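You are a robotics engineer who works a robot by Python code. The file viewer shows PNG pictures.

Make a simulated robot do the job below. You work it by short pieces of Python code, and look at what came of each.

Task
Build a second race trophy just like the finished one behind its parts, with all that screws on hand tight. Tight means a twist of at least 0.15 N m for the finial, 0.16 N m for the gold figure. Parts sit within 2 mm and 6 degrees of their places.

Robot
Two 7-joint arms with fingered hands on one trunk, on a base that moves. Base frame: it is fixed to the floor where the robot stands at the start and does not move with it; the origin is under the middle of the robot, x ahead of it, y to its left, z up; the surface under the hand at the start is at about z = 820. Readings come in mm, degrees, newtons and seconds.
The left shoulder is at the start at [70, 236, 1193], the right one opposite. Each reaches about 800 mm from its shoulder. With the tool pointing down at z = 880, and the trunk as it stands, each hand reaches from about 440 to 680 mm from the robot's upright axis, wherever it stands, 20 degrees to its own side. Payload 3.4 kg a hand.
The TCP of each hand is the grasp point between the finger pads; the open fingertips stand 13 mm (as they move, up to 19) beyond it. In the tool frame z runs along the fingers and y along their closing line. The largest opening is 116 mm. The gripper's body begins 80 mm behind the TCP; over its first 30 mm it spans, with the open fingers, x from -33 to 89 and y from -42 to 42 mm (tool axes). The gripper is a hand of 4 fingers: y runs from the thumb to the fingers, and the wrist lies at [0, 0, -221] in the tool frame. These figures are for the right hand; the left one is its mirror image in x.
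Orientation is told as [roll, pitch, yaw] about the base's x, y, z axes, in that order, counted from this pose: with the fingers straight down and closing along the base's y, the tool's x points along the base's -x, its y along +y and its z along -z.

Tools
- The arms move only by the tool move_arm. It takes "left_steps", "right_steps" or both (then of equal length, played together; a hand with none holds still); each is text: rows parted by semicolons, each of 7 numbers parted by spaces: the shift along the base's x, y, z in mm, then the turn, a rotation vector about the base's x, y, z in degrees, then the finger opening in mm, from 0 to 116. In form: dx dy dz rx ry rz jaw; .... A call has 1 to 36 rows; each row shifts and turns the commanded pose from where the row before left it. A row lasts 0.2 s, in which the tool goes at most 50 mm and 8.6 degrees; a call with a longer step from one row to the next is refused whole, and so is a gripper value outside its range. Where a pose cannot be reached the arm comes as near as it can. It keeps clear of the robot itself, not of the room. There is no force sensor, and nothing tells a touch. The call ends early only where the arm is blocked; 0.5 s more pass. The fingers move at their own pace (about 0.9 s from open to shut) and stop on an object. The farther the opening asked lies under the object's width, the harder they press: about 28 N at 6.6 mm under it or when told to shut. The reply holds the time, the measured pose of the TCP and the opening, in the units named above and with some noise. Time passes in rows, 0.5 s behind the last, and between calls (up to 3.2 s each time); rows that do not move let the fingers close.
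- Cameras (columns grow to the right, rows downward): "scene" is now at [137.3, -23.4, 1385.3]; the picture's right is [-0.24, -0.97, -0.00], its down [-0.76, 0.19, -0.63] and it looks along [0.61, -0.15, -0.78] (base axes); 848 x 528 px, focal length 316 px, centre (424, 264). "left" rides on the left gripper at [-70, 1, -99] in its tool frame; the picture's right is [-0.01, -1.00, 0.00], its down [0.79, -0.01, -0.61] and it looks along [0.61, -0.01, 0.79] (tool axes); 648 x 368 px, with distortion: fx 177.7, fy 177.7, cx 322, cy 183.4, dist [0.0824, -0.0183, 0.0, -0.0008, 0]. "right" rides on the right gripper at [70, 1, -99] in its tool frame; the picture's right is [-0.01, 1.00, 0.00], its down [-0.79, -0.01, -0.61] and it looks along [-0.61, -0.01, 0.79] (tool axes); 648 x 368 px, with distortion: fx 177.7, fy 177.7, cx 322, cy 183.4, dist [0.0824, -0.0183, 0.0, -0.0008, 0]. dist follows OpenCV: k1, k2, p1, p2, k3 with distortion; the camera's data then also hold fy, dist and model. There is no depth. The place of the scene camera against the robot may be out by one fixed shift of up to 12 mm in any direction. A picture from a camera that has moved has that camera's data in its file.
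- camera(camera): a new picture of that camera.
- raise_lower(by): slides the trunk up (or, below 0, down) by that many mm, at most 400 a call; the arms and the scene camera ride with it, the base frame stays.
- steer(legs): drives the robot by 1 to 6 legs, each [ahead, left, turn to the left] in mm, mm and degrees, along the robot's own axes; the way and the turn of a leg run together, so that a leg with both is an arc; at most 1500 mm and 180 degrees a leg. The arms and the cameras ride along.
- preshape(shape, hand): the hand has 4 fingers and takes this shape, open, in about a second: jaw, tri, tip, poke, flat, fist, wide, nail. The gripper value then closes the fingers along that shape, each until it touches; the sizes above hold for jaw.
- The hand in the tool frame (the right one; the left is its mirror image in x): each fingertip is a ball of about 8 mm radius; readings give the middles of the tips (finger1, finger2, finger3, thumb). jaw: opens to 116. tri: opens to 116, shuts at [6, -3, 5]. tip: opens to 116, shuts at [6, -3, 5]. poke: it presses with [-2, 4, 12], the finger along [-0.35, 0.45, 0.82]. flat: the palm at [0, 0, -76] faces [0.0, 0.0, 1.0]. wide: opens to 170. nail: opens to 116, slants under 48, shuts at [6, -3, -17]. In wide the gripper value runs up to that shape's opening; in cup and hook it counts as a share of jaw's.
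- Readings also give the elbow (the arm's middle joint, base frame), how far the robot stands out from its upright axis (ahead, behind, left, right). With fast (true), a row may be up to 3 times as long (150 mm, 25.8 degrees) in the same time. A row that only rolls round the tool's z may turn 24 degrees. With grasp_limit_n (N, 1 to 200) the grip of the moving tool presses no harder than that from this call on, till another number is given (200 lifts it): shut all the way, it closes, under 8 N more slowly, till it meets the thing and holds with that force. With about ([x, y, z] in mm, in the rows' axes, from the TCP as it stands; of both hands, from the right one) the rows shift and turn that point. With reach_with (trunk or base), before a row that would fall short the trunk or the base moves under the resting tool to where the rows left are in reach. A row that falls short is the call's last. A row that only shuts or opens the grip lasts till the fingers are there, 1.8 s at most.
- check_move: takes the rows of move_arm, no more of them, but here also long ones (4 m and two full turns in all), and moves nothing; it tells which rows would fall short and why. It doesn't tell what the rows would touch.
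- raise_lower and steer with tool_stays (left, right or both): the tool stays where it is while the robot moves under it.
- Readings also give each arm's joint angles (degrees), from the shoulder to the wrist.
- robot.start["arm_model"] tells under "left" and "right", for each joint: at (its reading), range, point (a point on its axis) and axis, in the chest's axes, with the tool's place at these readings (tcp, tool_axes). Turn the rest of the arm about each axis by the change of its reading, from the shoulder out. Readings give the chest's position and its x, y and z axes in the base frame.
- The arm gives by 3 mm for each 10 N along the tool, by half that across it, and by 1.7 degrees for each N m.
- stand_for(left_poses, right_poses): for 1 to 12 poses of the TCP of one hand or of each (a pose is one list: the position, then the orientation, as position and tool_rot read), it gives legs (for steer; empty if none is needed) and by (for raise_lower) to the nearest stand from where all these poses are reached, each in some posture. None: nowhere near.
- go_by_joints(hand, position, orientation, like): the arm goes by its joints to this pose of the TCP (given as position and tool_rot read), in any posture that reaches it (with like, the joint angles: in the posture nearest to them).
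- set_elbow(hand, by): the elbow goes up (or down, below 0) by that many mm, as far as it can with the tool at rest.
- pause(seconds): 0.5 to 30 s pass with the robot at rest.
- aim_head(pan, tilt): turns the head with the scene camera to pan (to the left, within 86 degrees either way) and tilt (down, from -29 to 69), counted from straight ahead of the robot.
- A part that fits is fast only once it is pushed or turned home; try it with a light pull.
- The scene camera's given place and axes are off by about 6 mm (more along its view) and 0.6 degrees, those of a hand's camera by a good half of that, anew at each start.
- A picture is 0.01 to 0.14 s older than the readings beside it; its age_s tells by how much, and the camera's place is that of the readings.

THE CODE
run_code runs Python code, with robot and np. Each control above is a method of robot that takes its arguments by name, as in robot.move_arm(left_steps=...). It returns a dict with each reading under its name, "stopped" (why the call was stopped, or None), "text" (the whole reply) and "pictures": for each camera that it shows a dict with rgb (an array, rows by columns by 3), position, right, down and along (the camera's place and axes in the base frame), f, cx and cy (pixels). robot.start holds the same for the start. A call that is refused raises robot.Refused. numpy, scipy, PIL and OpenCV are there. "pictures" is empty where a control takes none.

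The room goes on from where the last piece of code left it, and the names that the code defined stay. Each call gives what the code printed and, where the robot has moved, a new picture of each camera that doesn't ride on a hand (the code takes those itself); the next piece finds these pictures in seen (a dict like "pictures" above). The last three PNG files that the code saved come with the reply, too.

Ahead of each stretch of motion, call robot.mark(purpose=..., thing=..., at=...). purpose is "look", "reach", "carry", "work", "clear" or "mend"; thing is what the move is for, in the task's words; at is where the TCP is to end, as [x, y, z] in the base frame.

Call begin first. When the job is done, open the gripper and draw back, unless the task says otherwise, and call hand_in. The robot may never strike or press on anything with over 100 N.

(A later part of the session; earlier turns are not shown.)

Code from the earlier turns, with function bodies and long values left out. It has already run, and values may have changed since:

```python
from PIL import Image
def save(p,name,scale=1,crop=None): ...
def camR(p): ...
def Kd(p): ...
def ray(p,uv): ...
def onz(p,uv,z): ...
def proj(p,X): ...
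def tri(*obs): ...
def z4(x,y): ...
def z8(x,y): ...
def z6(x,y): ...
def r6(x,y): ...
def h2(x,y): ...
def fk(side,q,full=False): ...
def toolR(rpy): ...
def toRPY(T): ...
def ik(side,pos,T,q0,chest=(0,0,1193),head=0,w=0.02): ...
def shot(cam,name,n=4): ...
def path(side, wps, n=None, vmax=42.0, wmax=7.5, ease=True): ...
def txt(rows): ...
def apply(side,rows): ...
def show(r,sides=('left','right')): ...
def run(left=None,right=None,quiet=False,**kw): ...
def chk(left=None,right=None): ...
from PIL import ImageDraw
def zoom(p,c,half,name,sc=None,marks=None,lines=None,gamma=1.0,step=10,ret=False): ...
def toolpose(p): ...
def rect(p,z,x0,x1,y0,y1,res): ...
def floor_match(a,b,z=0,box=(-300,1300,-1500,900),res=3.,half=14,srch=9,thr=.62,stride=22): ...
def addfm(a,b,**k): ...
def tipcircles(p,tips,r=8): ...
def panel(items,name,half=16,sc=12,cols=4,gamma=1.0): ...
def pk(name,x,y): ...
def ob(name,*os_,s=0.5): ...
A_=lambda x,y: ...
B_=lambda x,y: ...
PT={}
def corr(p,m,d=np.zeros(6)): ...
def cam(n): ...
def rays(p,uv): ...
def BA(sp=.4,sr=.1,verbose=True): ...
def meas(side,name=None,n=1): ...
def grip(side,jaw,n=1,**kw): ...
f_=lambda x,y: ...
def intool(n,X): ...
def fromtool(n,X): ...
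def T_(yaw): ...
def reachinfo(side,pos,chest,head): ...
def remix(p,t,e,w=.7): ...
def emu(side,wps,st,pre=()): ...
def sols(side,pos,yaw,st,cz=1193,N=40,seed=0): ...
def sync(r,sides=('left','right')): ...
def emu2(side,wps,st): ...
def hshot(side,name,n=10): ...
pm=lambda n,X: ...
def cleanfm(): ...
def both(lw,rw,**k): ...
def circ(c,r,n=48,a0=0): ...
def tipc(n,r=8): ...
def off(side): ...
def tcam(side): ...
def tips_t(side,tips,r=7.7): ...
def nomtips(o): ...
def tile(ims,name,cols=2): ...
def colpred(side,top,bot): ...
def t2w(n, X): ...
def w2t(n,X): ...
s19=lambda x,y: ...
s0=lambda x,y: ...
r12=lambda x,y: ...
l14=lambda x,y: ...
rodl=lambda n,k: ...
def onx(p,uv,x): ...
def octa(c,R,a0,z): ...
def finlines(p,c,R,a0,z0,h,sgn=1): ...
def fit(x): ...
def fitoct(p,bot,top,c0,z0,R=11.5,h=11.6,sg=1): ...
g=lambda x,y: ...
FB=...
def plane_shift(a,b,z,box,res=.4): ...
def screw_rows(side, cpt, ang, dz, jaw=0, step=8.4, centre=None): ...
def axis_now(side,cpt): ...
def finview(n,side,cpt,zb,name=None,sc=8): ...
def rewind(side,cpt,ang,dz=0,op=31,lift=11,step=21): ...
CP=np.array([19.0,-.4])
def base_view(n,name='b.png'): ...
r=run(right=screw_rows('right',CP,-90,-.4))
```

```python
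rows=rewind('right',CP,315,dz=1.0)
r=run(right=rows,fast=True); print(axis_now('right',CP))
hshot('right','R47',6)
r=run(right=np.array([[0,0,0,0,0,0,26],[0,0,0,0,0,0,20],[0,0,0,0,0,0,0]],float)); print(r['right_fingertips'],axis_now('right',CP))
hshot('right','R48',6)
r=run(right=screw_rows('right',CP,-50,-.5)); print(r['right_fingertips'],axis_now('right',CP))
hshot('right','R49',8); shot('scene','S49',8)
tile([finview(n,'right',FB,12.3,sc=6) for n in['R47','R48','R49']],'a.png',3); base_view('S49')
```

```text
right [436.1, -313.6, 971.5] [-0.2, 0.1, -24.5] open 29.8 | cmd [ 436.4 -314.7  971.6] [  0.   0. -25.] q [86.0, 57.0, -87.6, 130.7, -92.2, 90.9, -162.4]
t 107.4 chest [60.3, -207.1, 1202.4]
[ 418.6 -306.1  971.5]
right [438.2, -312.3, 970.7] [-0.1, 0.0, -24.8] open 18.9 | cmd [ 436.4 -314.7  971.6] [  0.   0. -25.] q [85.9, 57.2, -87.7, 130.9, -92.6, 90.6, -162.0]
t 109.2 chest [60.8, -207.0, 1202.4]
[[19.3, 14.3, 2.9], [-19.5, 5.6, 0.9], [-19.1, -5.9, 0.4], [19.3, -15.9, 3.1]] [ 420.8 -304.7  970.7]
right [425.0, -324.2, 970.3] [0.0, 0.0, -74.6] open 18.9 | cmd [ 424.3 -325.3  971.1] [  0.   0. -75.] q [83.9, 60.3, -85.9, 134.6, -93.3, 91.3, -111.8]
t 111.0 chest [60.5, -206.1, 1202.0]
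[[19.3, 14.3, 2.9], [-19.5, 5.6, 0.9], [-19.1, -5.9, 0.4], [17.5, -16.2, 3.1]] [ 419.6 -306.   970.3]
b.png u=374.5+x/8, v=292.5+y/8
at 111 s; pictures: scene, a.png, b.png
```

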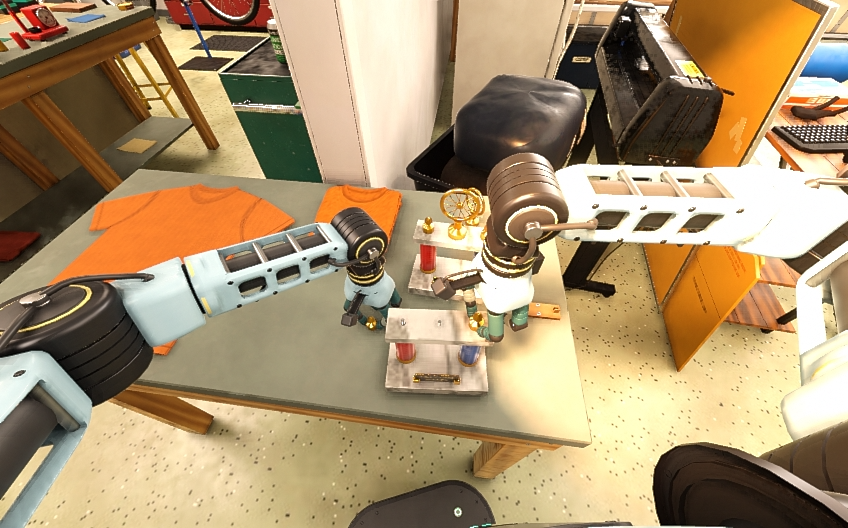

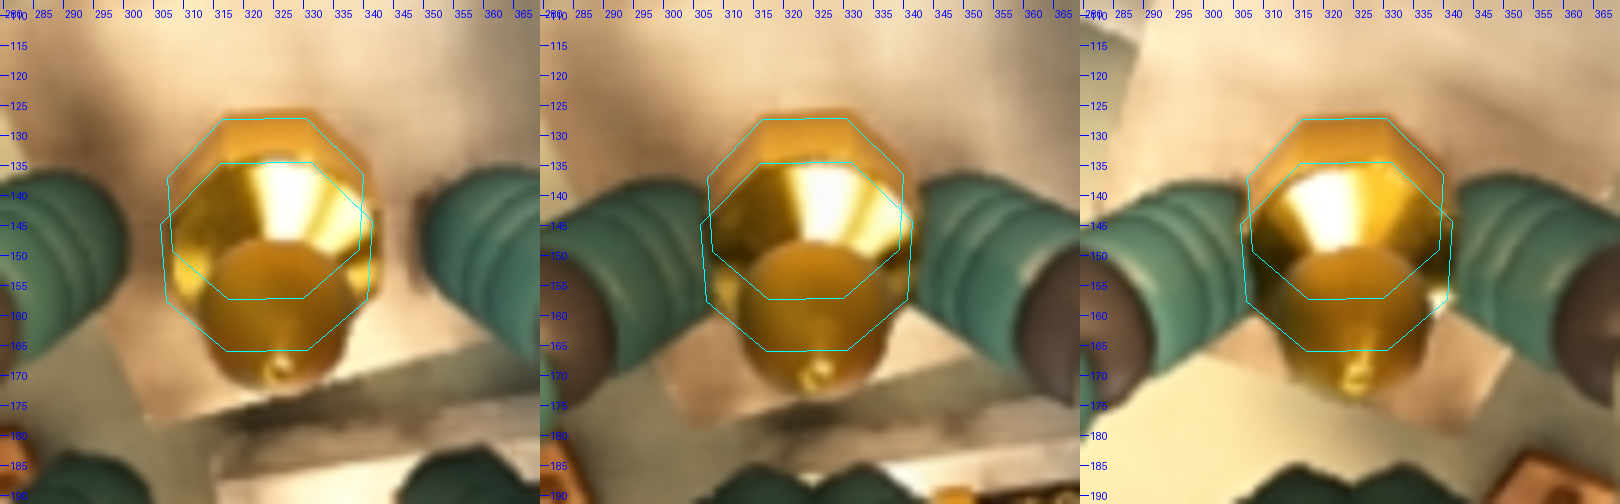

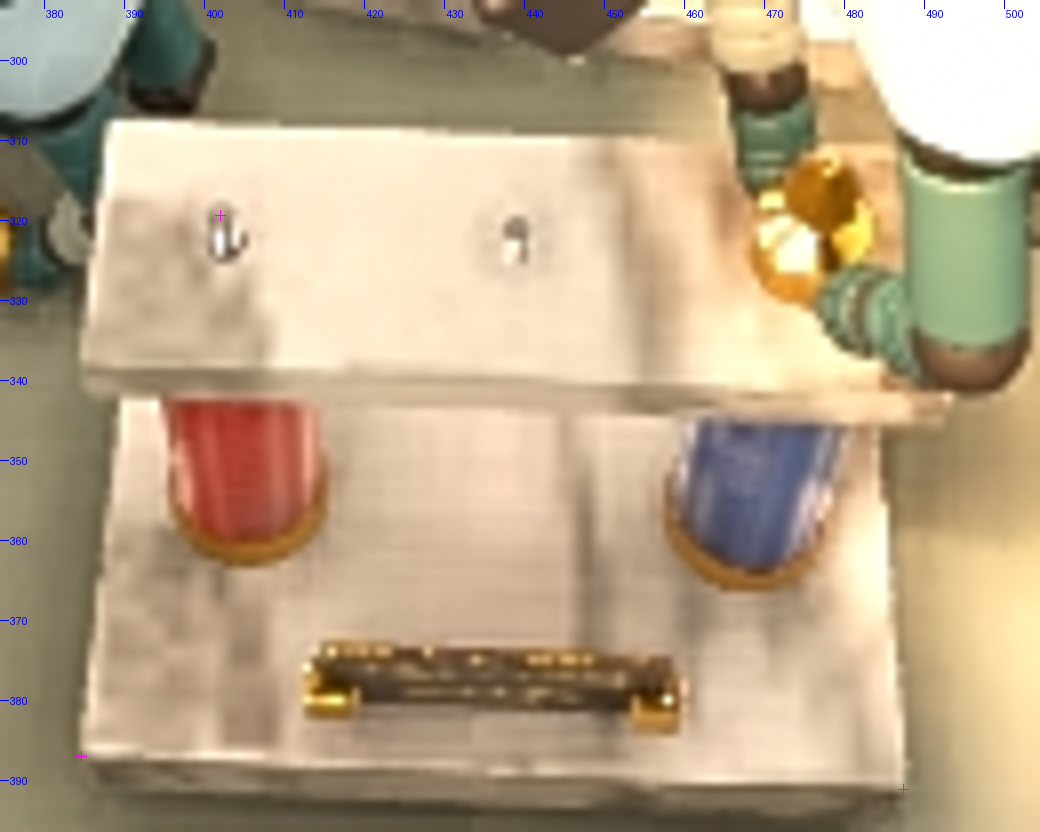

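```python
r=run(right=screw_rows('right',CP,-42,-.2)); print(r['right_fingertips'],axis_now('right',CP))
hshot('right','R50',10); shot('scene','S50',8)
tile([finview(n,'right',FB,12.3,sc=8) for n in['R49','R50']],'a.png',2); base_view('S50')
```

```text
right [411.5, -322.7, 969.5] [-0.2, 0.0, -116.6] open 18.8 | cmd [ 410.8 -324.1  970.9] [   0.    0. -117.] q [85.5, 61.0, -86.8, 137.3, -92.1, 91.0, -67.6]
t 112.7 chest [59.2, -206.3, 1198.9]
[[19.3, 14.3, 2.9], [-19.5, 5.6, 0.9], [-19.1, -5.9, 0.4], [17.5, -16.2, 3.1]] [ 419.6 -305.5  969.5]
b.png u=374.5+x/8, v=292.5+y/8
at 113 s; pictures: scene, a.png, b.png
```

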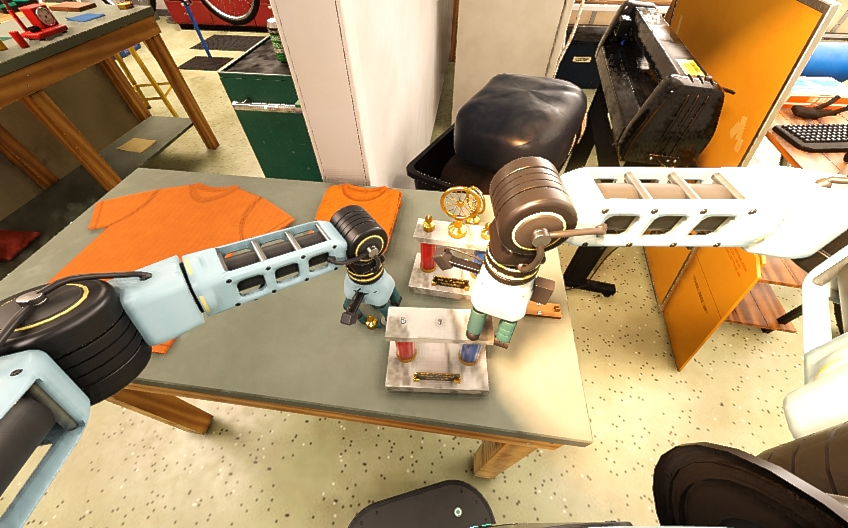

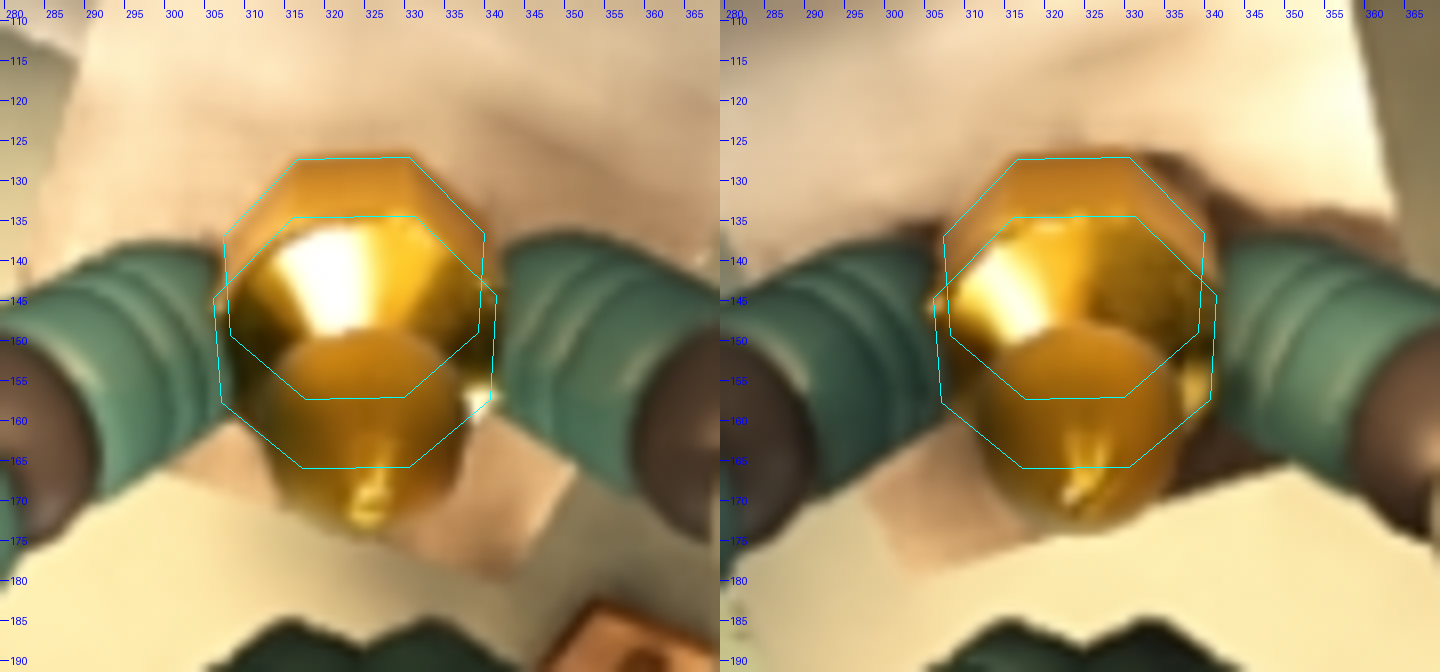

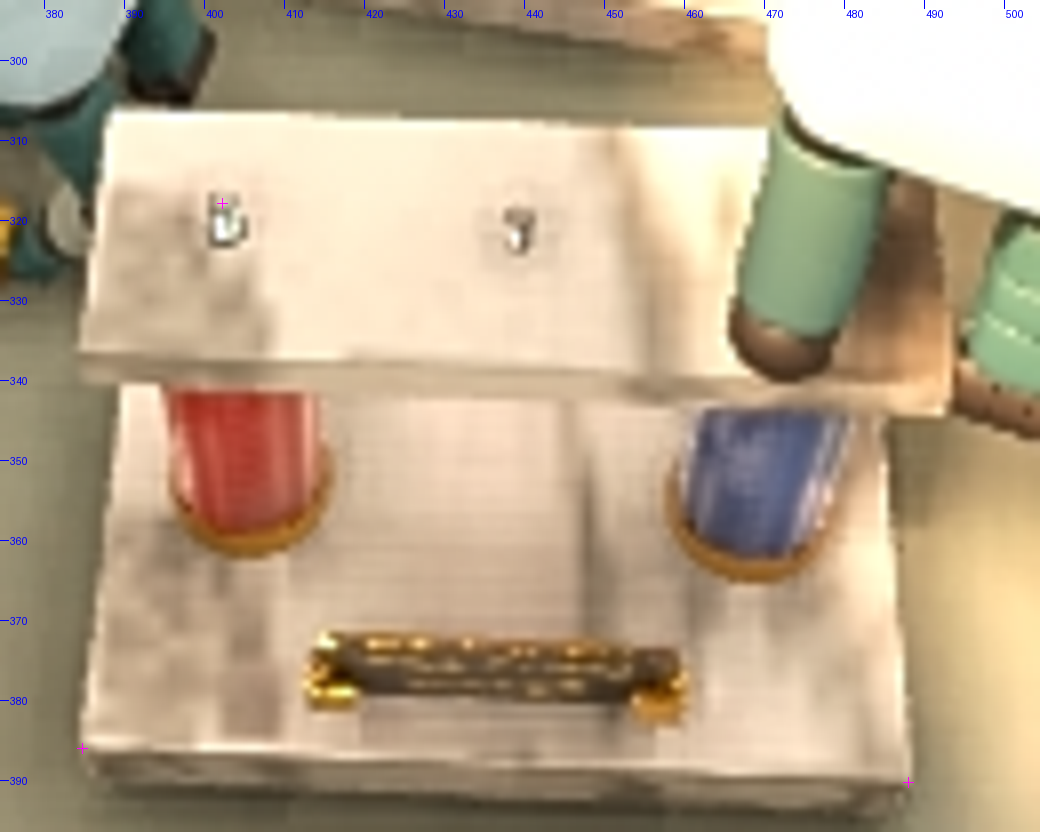

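```python
r=run(right=screw_rows('right',CP,-20,-.5)); print(r['right_fingertips'],axis_now('right',CP))
hshot('right','R51',10); shot('scene','S51',8)
tile([finview(n,'right',FB,12.3,sc=8) for n in['R50','R51']],'a.png',2); base_view('S51')
```

```text
right [405.3, -318.7, 971.0] [-0.3, -0.1, -136.6] open 18.8 | cmd [ 405.4 -320.3  970.4] [   0.    0. -137.] q [84.8, 60.0, -86.1, 137.7, -92.1, 91.4, -46.3]
t 113.9 chest [58.8, -206.8, 1199.0]
[[19.3, 14.3, 2.9], [-19.5, 5.6, 0.9], [-19.1, -5.9, 0.4], [17.5, -16.2, 3.1]] [ 418.8 -305.4  971. ]
b.png u=374.5+x/8, v=292.5+y/8
at 114 s; pictures: scene, a.png, b.png
```

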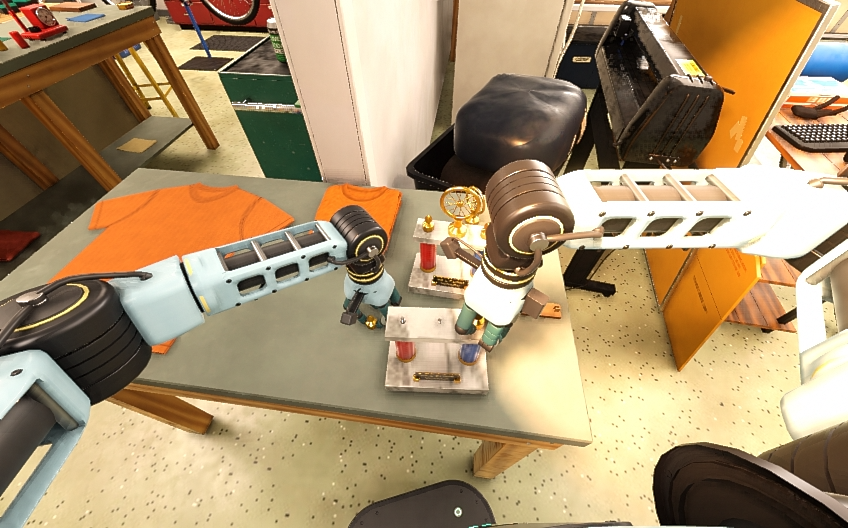

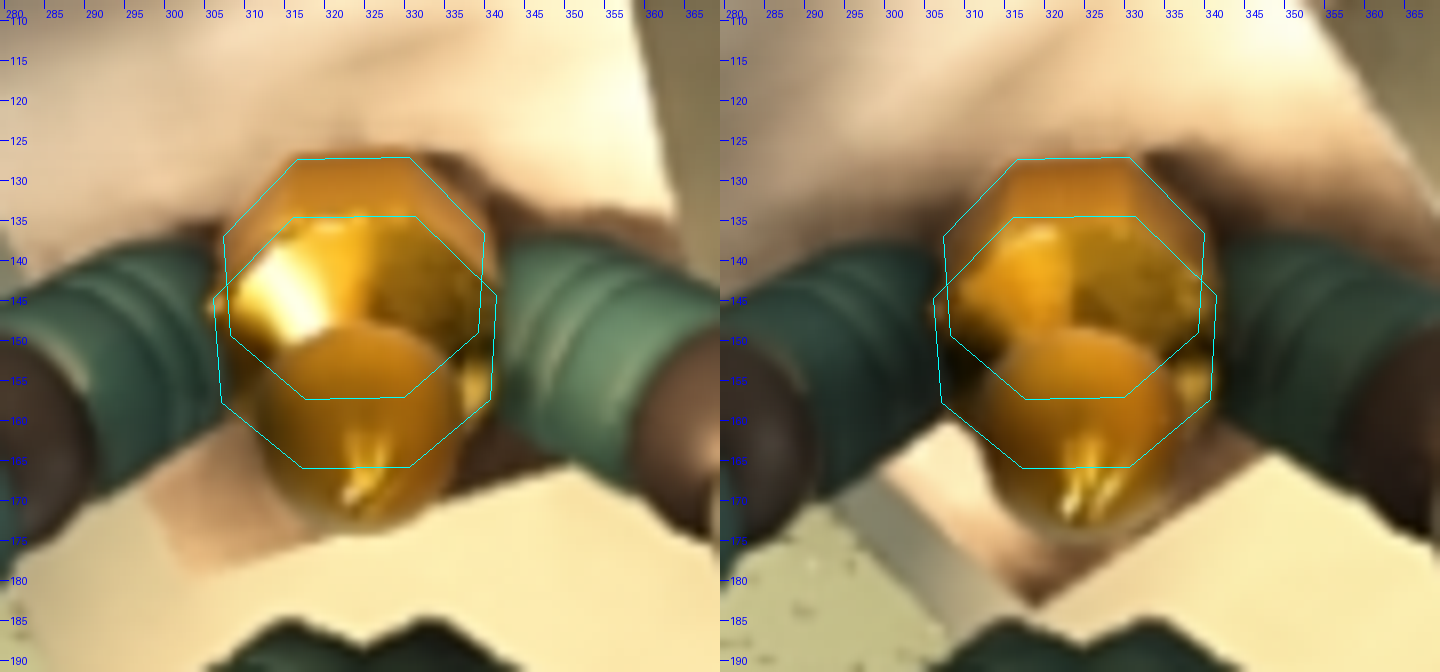

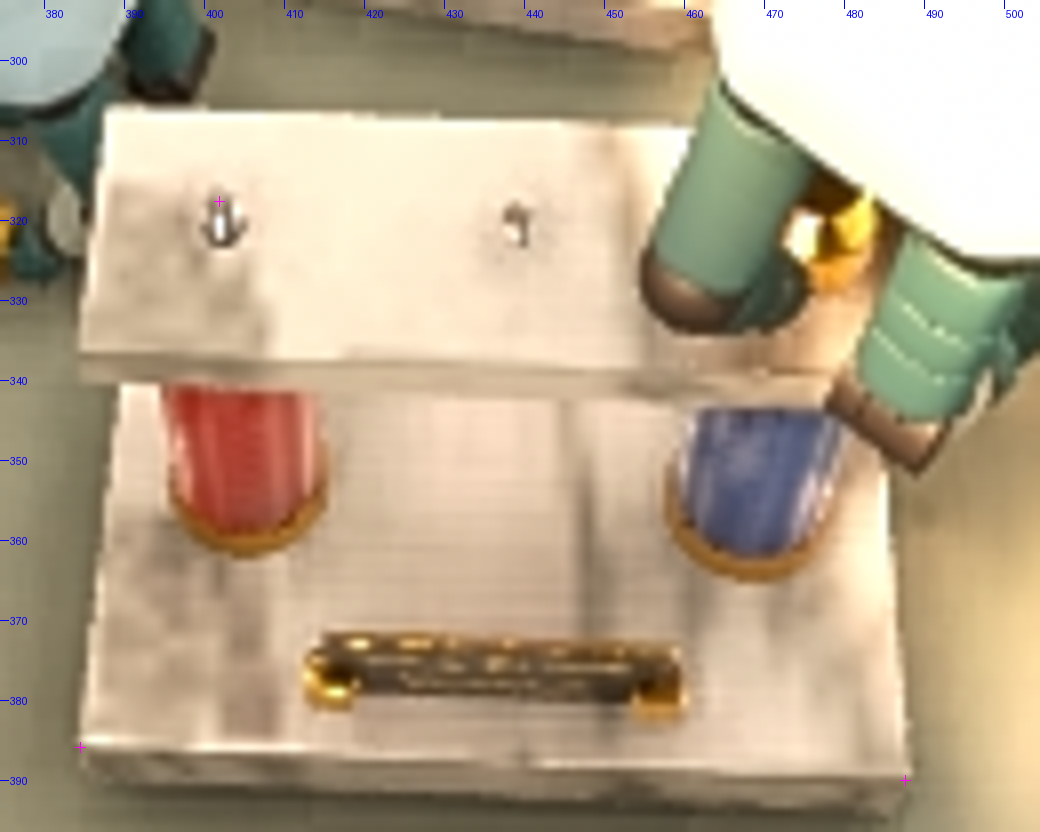

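```python
def step(side,ang,dz,n,cpt,fb,zb,prev):
    r=run(**{side:screw_rows(side,cpt,ang,dz)}); print(r[side+'_fingertips'],axis_now(side,cpt))
    hshot(side,side[0].upper()+n,10); shot('scene','S'+n,8)
    tile([finview(k,side,fb,zb,sc=8) for k in[prev,side[0].upper()+n]],'a.png',2); base_view('S'+n); return r
r=step('right',-67,-.3,'52',CP,FB,12.3,'R51')
```

```text
right [402.7, -297.8, 970.9] [-0.2, -0.1, 156.1] open 18.8 | cmd [ 401.5 -299.7  970.1] [  0.   0. 156.] q [84.2, 55.0, -85.6, 136.9, -92.6, 92.0, 24.9]
t 116.2 chest [59.6, -205.8, 1198.6]
[[19.3, 14.3, 2.9], [-19.5, 5.6, 0.9], [-19.1, -5.9, 0.4], [17.5, -16.2, 3.1]] [ 420.2 -305.1  970.9]
b.png u=374.5+x/8, v=292.5+y/8
at 116 s; pictures: scene, a.png, b.png
```

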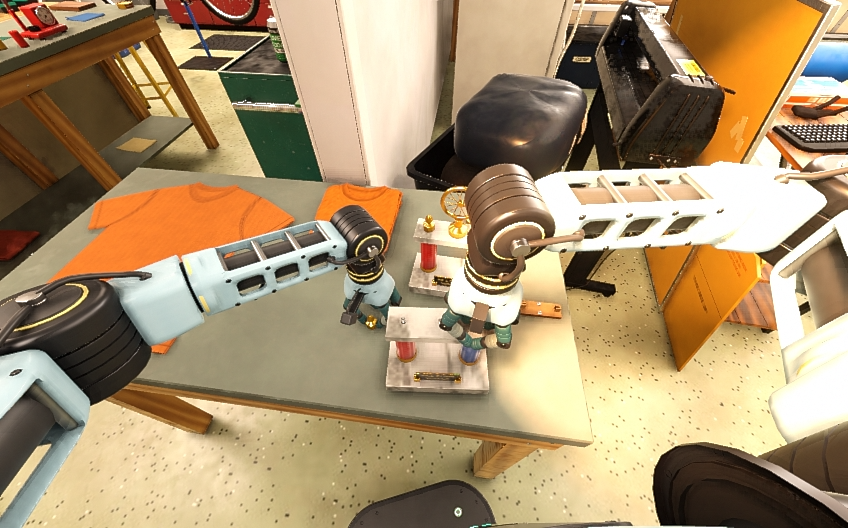

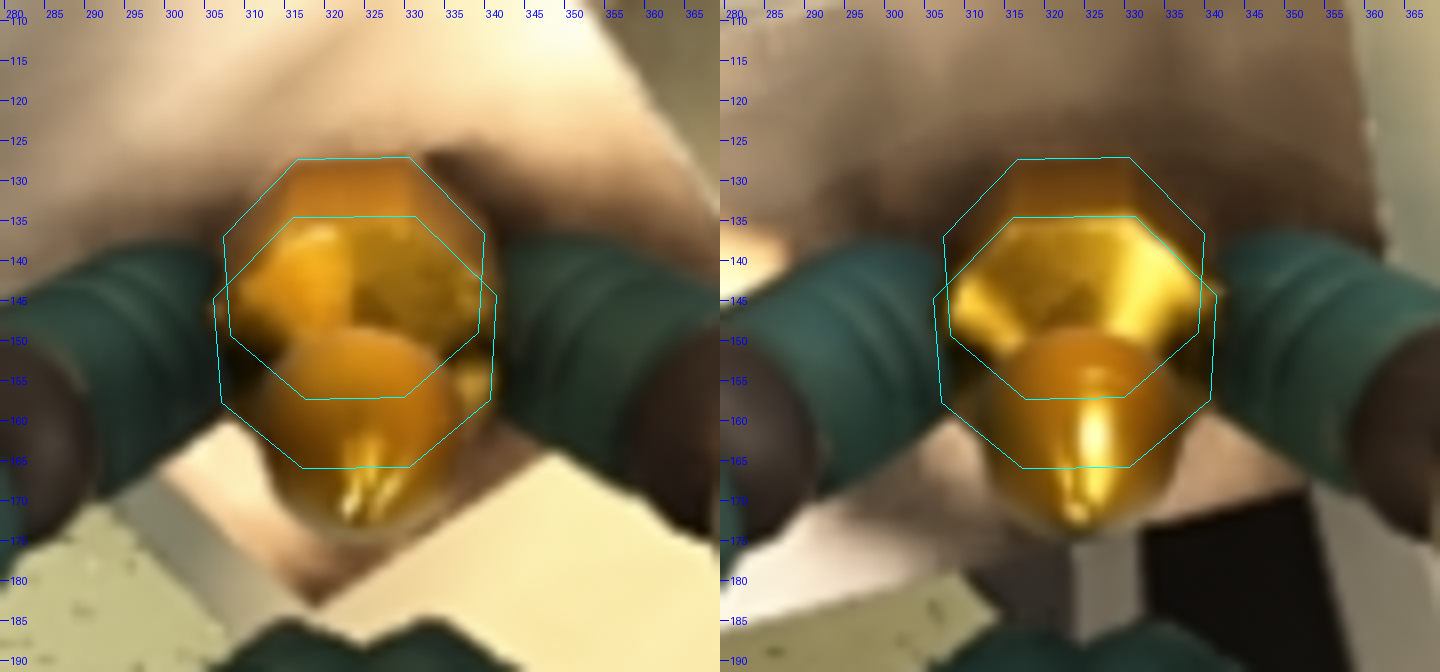

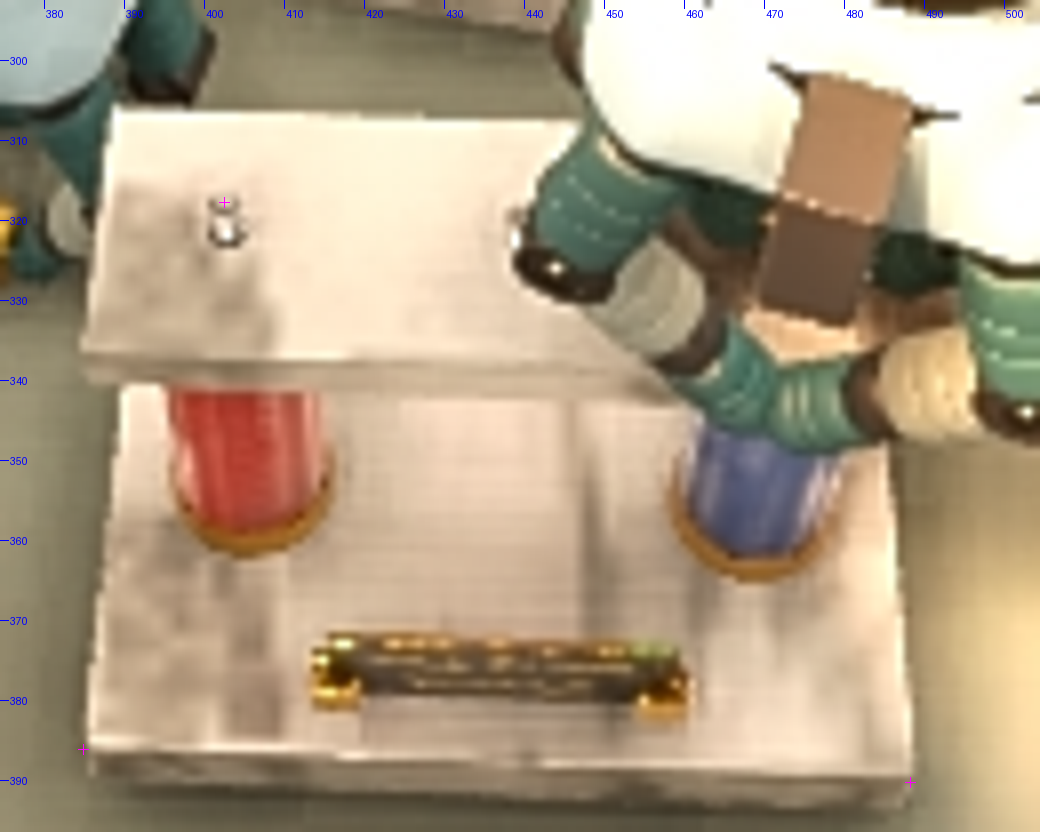

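```python
r=step('right',-68,-.3,'53',CP,FB,12.3,'R52')
```

```text
right [420.4, -286.2, 971.1] [0.0, 0.0, 88.2] open 18.0 | cmd [ 419.3 -288.   969.8] [ 0.  0. 88.] q [84.9, 51.4, -85.2, 131.9, -92.0, 92.7, 91.6]
t 118.6 chest [59.9, -206.2, 1194.7]
[[19.3, 14.3, 2.9], [-19.5, 5.6, 0.9], [-19.1, -5.9, 0.4], [17.5, -16.2, 3.1]] [ 420.2 -305.2  971.1]
b.png u=374.5+x/8, v=292.5+y/8
at 119 s; pictures: scene, a.png, b.png
```

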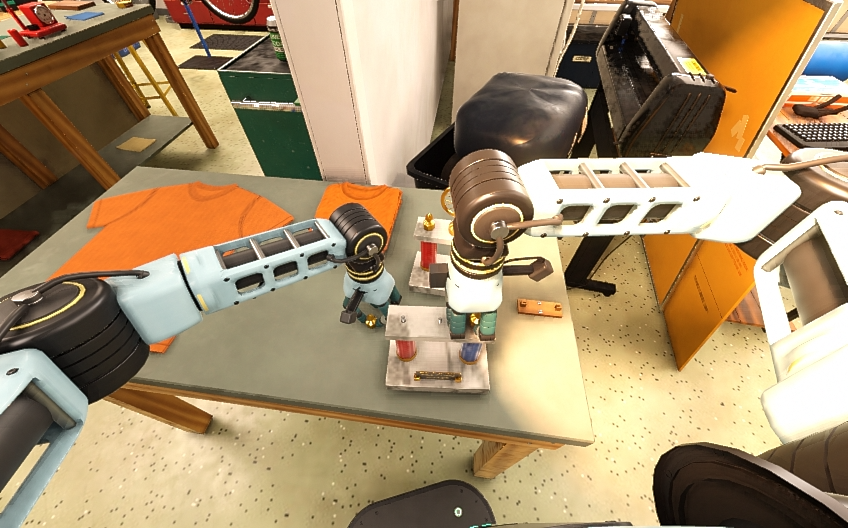

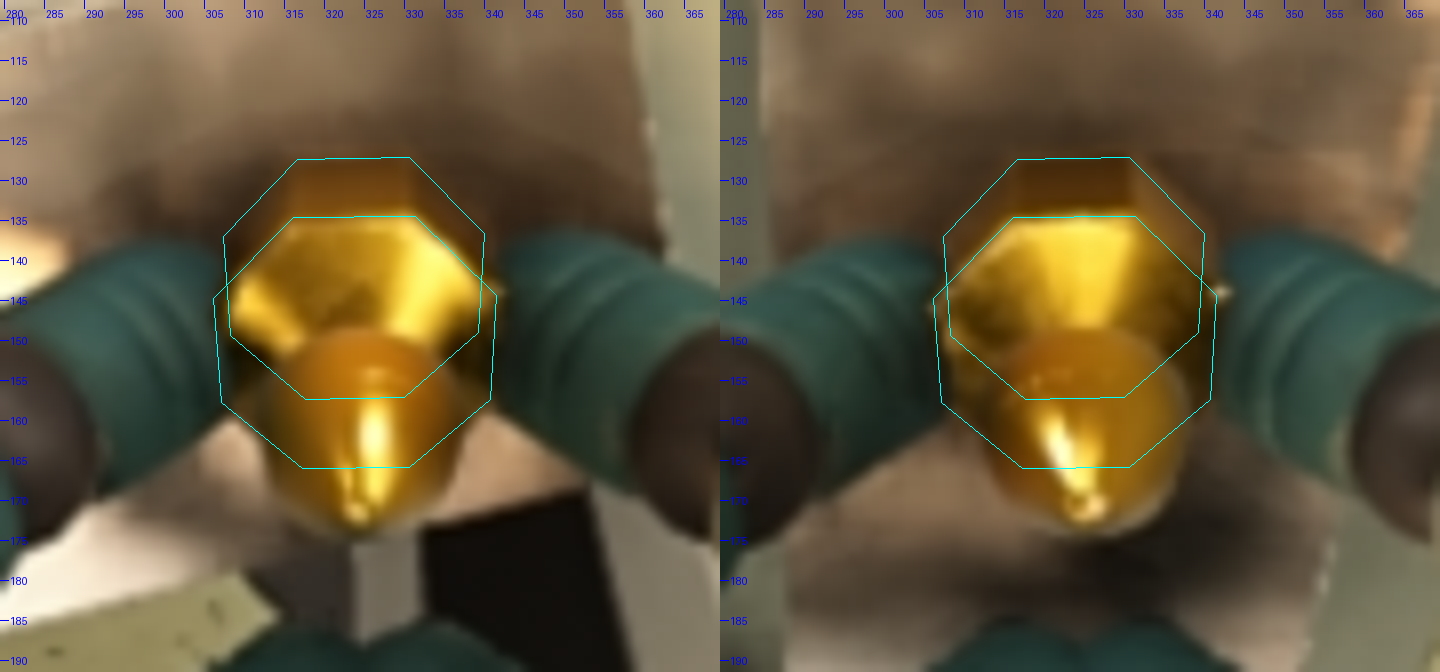

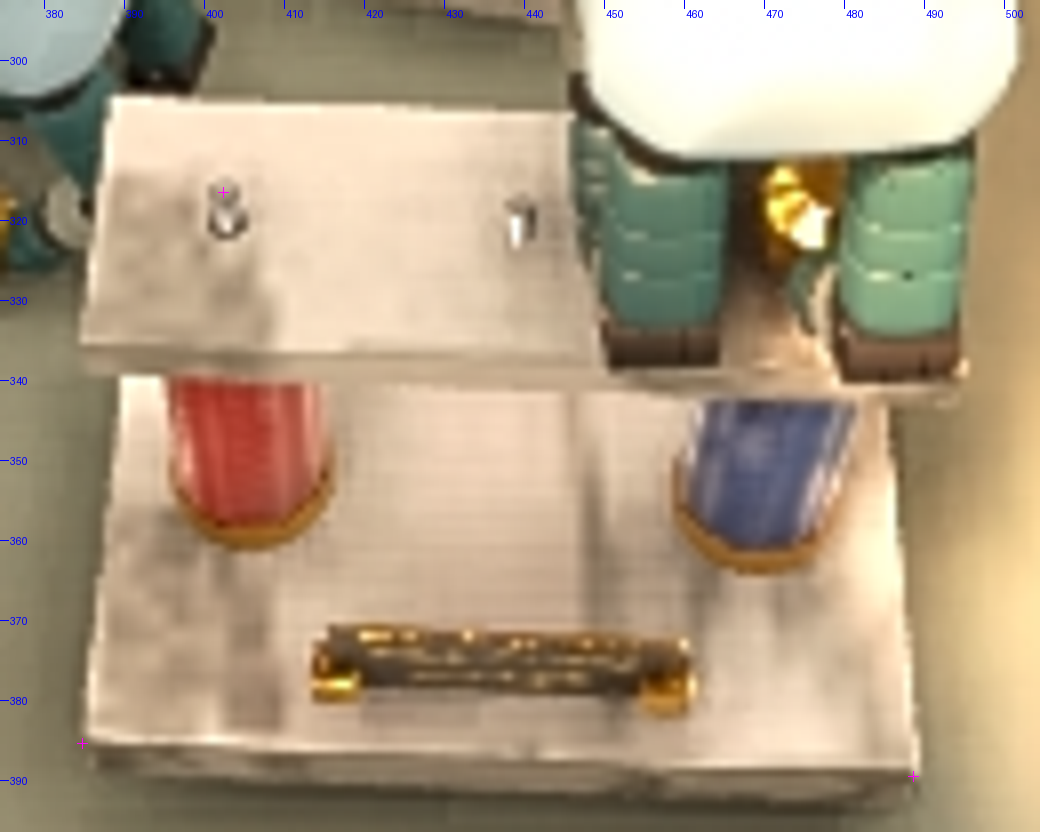

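```python
tile([zoom(n,(325,140),(38,30),None,sc=9,step=5,ret=True) for n in['R38','R50','R41','R46']],'a.png',2)
def rz(n,z=957.5):
    im=Image.fromarray(rect(cam(n),z,380,470,-345,-235,.16)); d=ImageDraw.Draw(im); d.text((5,5),n,fill=(255,0,0)); return im
tile([rz(n) for n in['R38','R50','R41','R46']],'b.png',2)
```

```text
at 119 s; pictures: a.png, b.png
```

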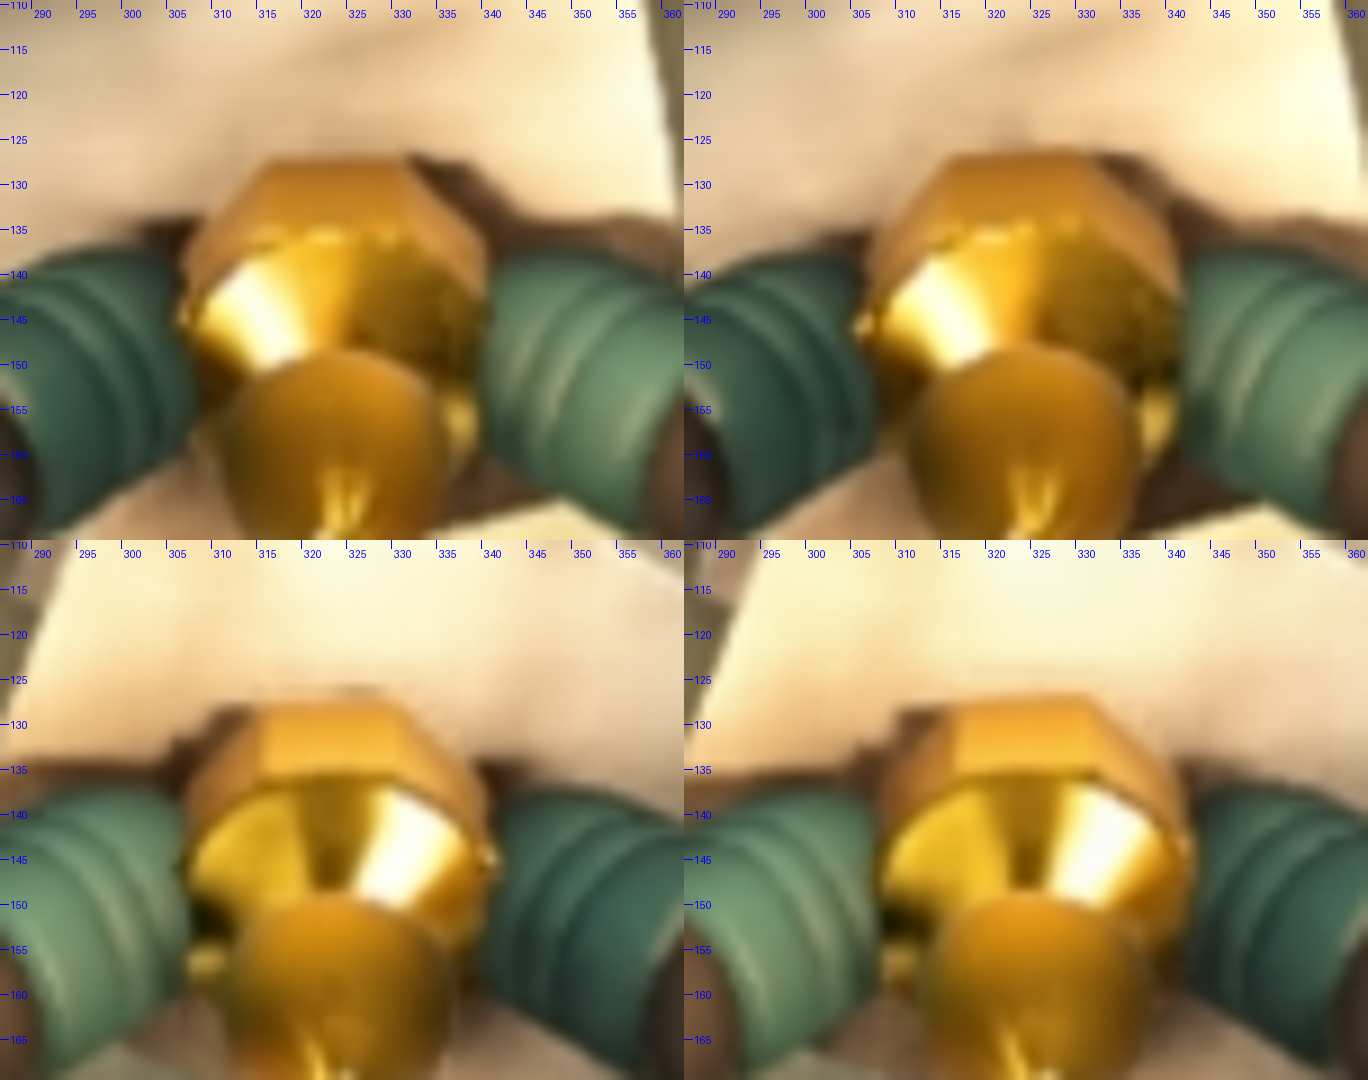

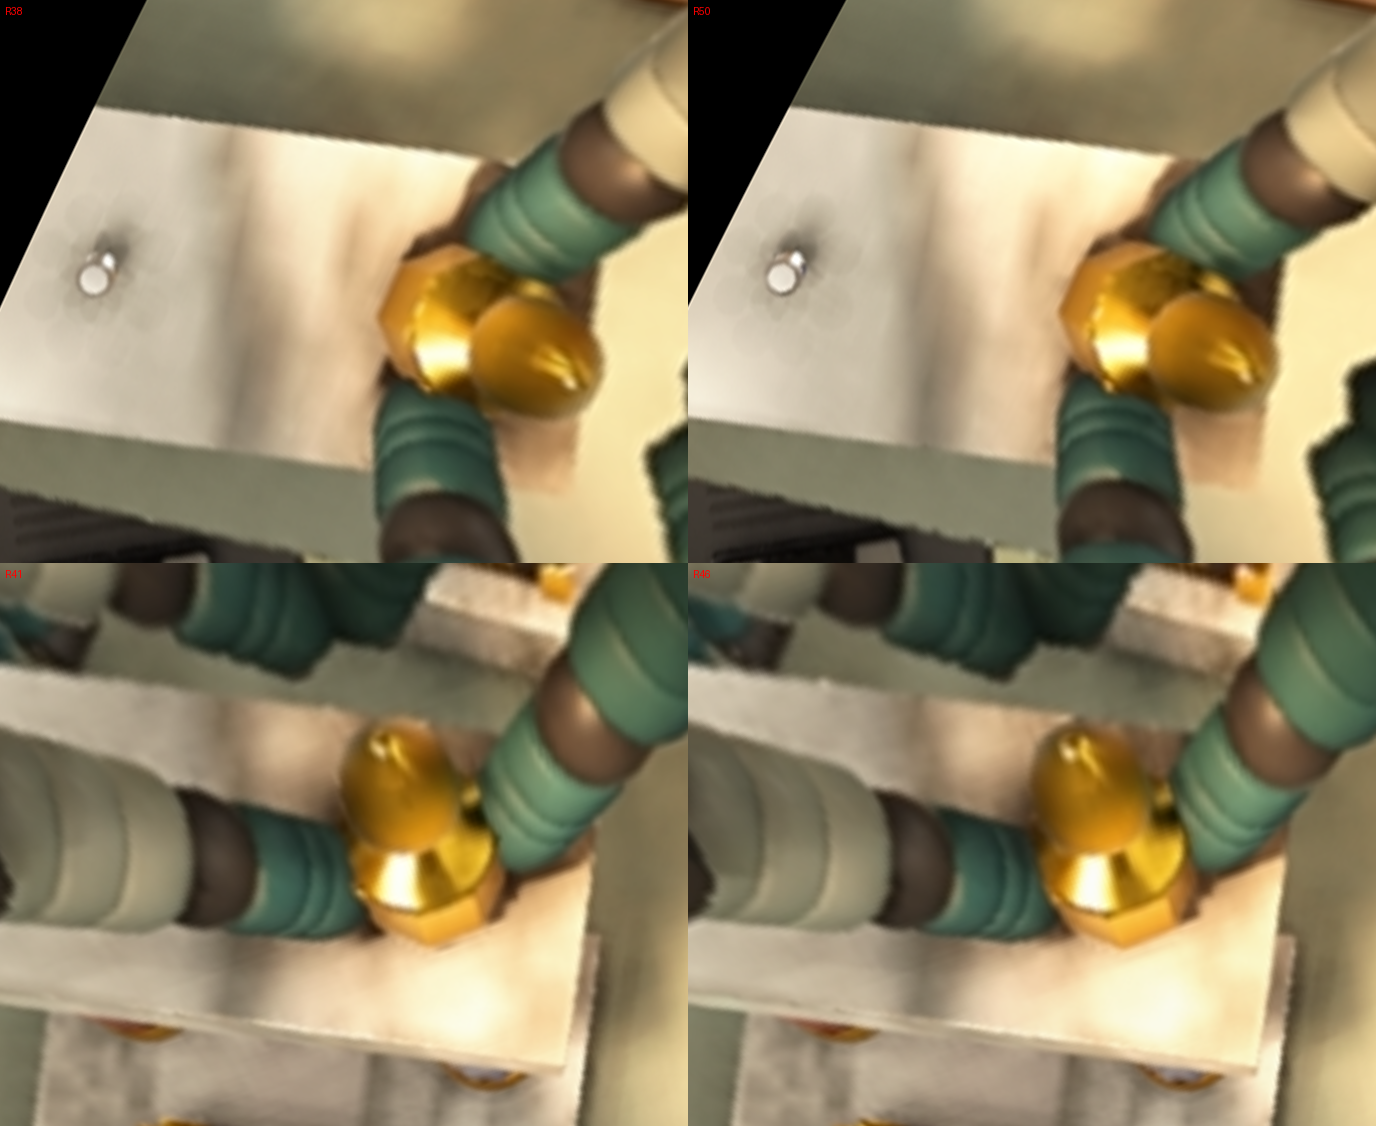

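```python
r=step('right',-68,0,'54',CP,FB,12.3,'R53')
```

```text
right [438.6, -298.2, 969.4] [0.1, 0.1, 20.1] open 18.3 | cmd [ 436.8 -300.2  969.8] [ 0.  0. 20.] q [81.0, 53.5, -83.1, 129.3, -94.3, 93.1, 154.7]
t 121.1 chest [61.7, -205.3, 1204.5]
[[19.3, 14.3, 2.9], [-19.5, 5.6, 0.9], [-19.1, -5.9, 0.4], [18.7, -16.1, 2.3]] [ 420.9 -305.1  969.4]
b.png u=374.5+x/8, v=292.5+y/8
at 121 s; pictures: scene, a.png, b.png
```

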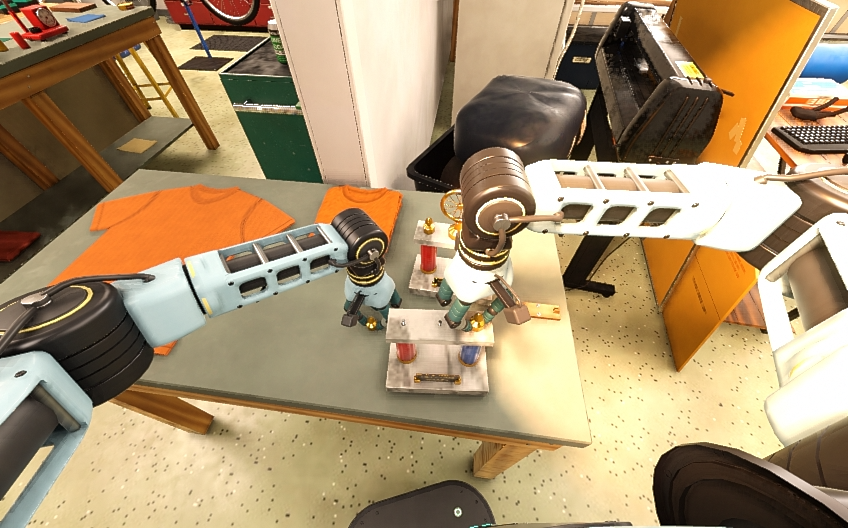

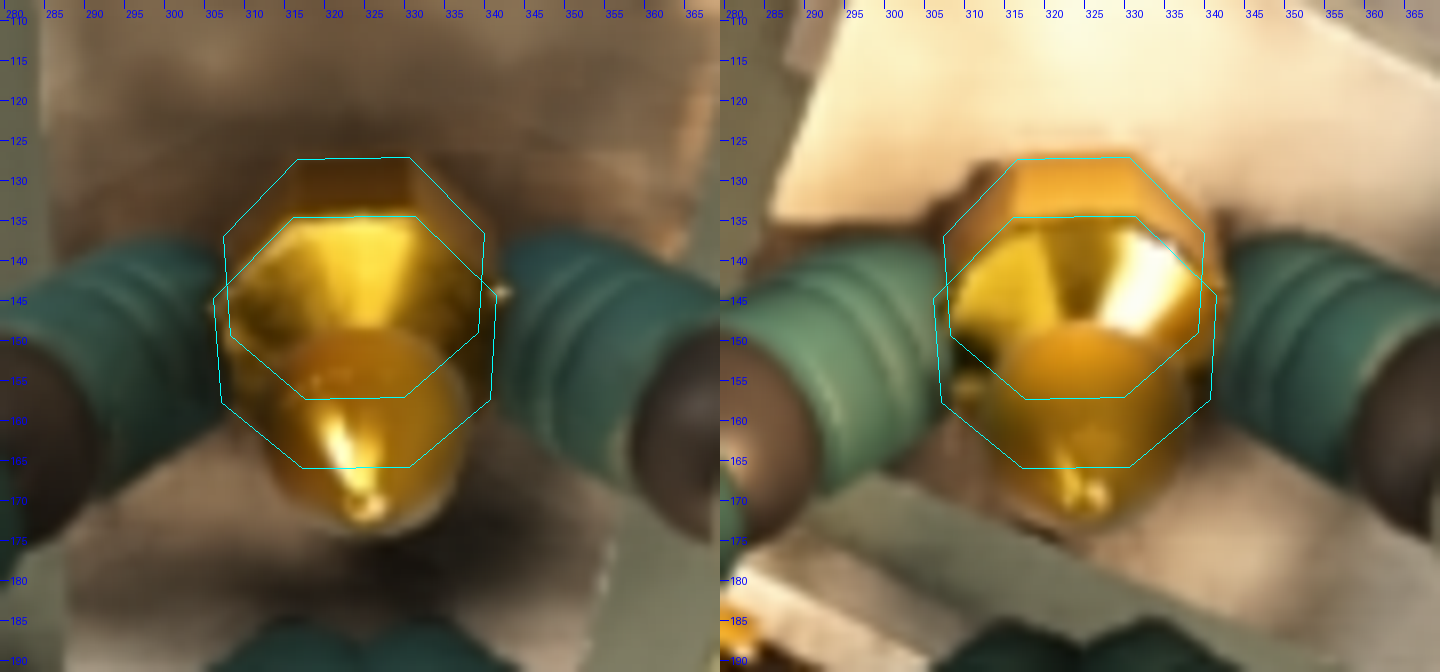

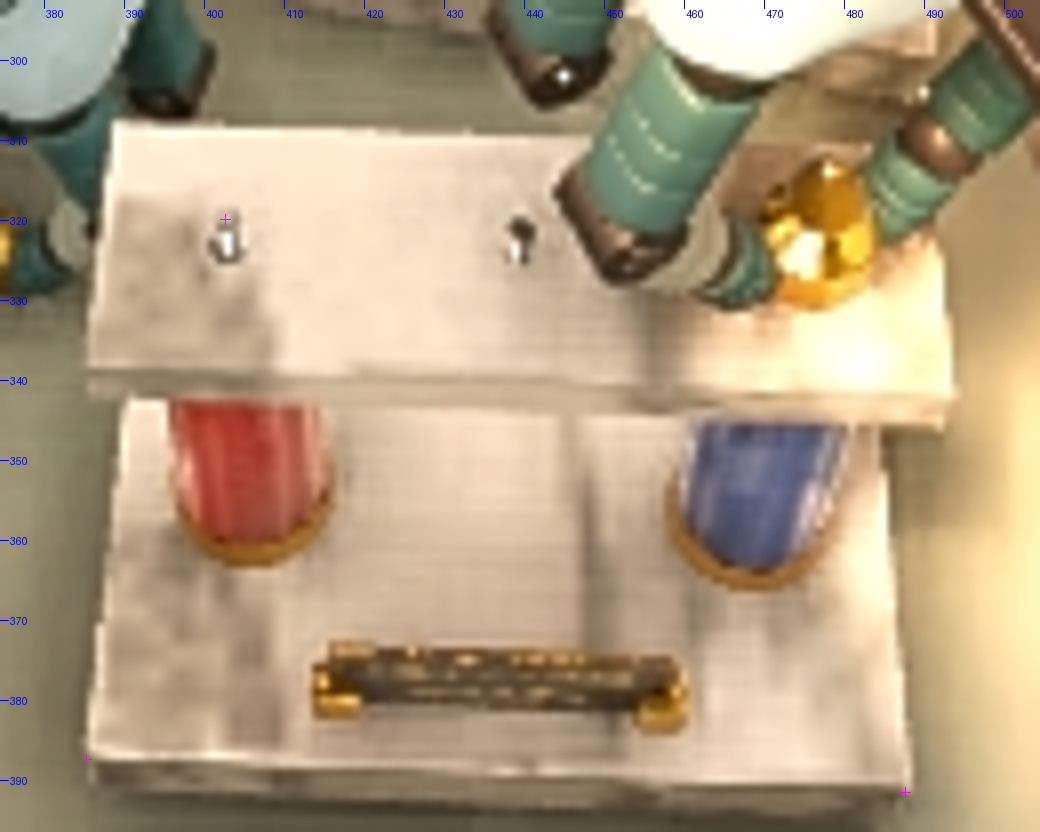

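```python
rows=rewind('right',CP,315,dz=.9)
r=run(right=rows,fast=True); print(axis_now('right',CP))
r=run(right=np.array([[0,0,0,0,0,0,26],[0,0,0,0,0,0,20],[0,0,0,0,0,0,0]],float)); print(r['right_fingertips'],axis_now('right',CP))
hshot('right','R55',6)
r=step('right',-66,-.7,'56',CP,FB,12.3,'R55')
```

```text
right [438.0, -312.8, 971.5] [-0.1, 0.0, -24.6] open 30.7 | cmd [ 436.4 -314.7  970.7] [  0.   0. -25.] q [82.9, 56.9, -85.0, 130.8, -93.7, 91.8, -162.2]
t 125.9 chest [60.2, -206.8, 1206.0]
[ 420.6 -305.3  971.5]
right [437.3, -312.0, 969.5] [-0.1, 0.1, -24.8] open 20.6 | cmd [ 436.4 -314.7  970.7] [  0.   0. -25.] q [82.7, 57.0, -85.1, 130.9, -93.9, 91.7, -162.0]
t 127.7 chest [60.6, -206.5, 1205.9]
[[19.0, 15.1, 2.9], [-19.0, 5.2, 0.7], [-18.6, -4.8, 0.3], [19.5, -17.7, 3.6]] [ 419.9 -304.4  969.5]
right [422.2, -324.8, 970.2] [0.0, 0.0, -90.8] open 20.4 | cmd [ 419.1 -326.   970. ] [  0.   0. -91.] q [80.2, 60.8, -83.7, 135.6, -95.1, 91.8, -95.3]
t 129.9 chest [61.2, -205.3, 1209.1]
[[19.0, 15.1, 2.9], [-19.0, 5.2, 0.7], [-18.6, -4.8, 0.3], [19.5, -17.7, 3.6]] [ 422.1 -305.8  970.2]
b.png u=374.5+x/8, v=292.5+y/8
at 130 s; pictures: scene, a.png, b.png
```

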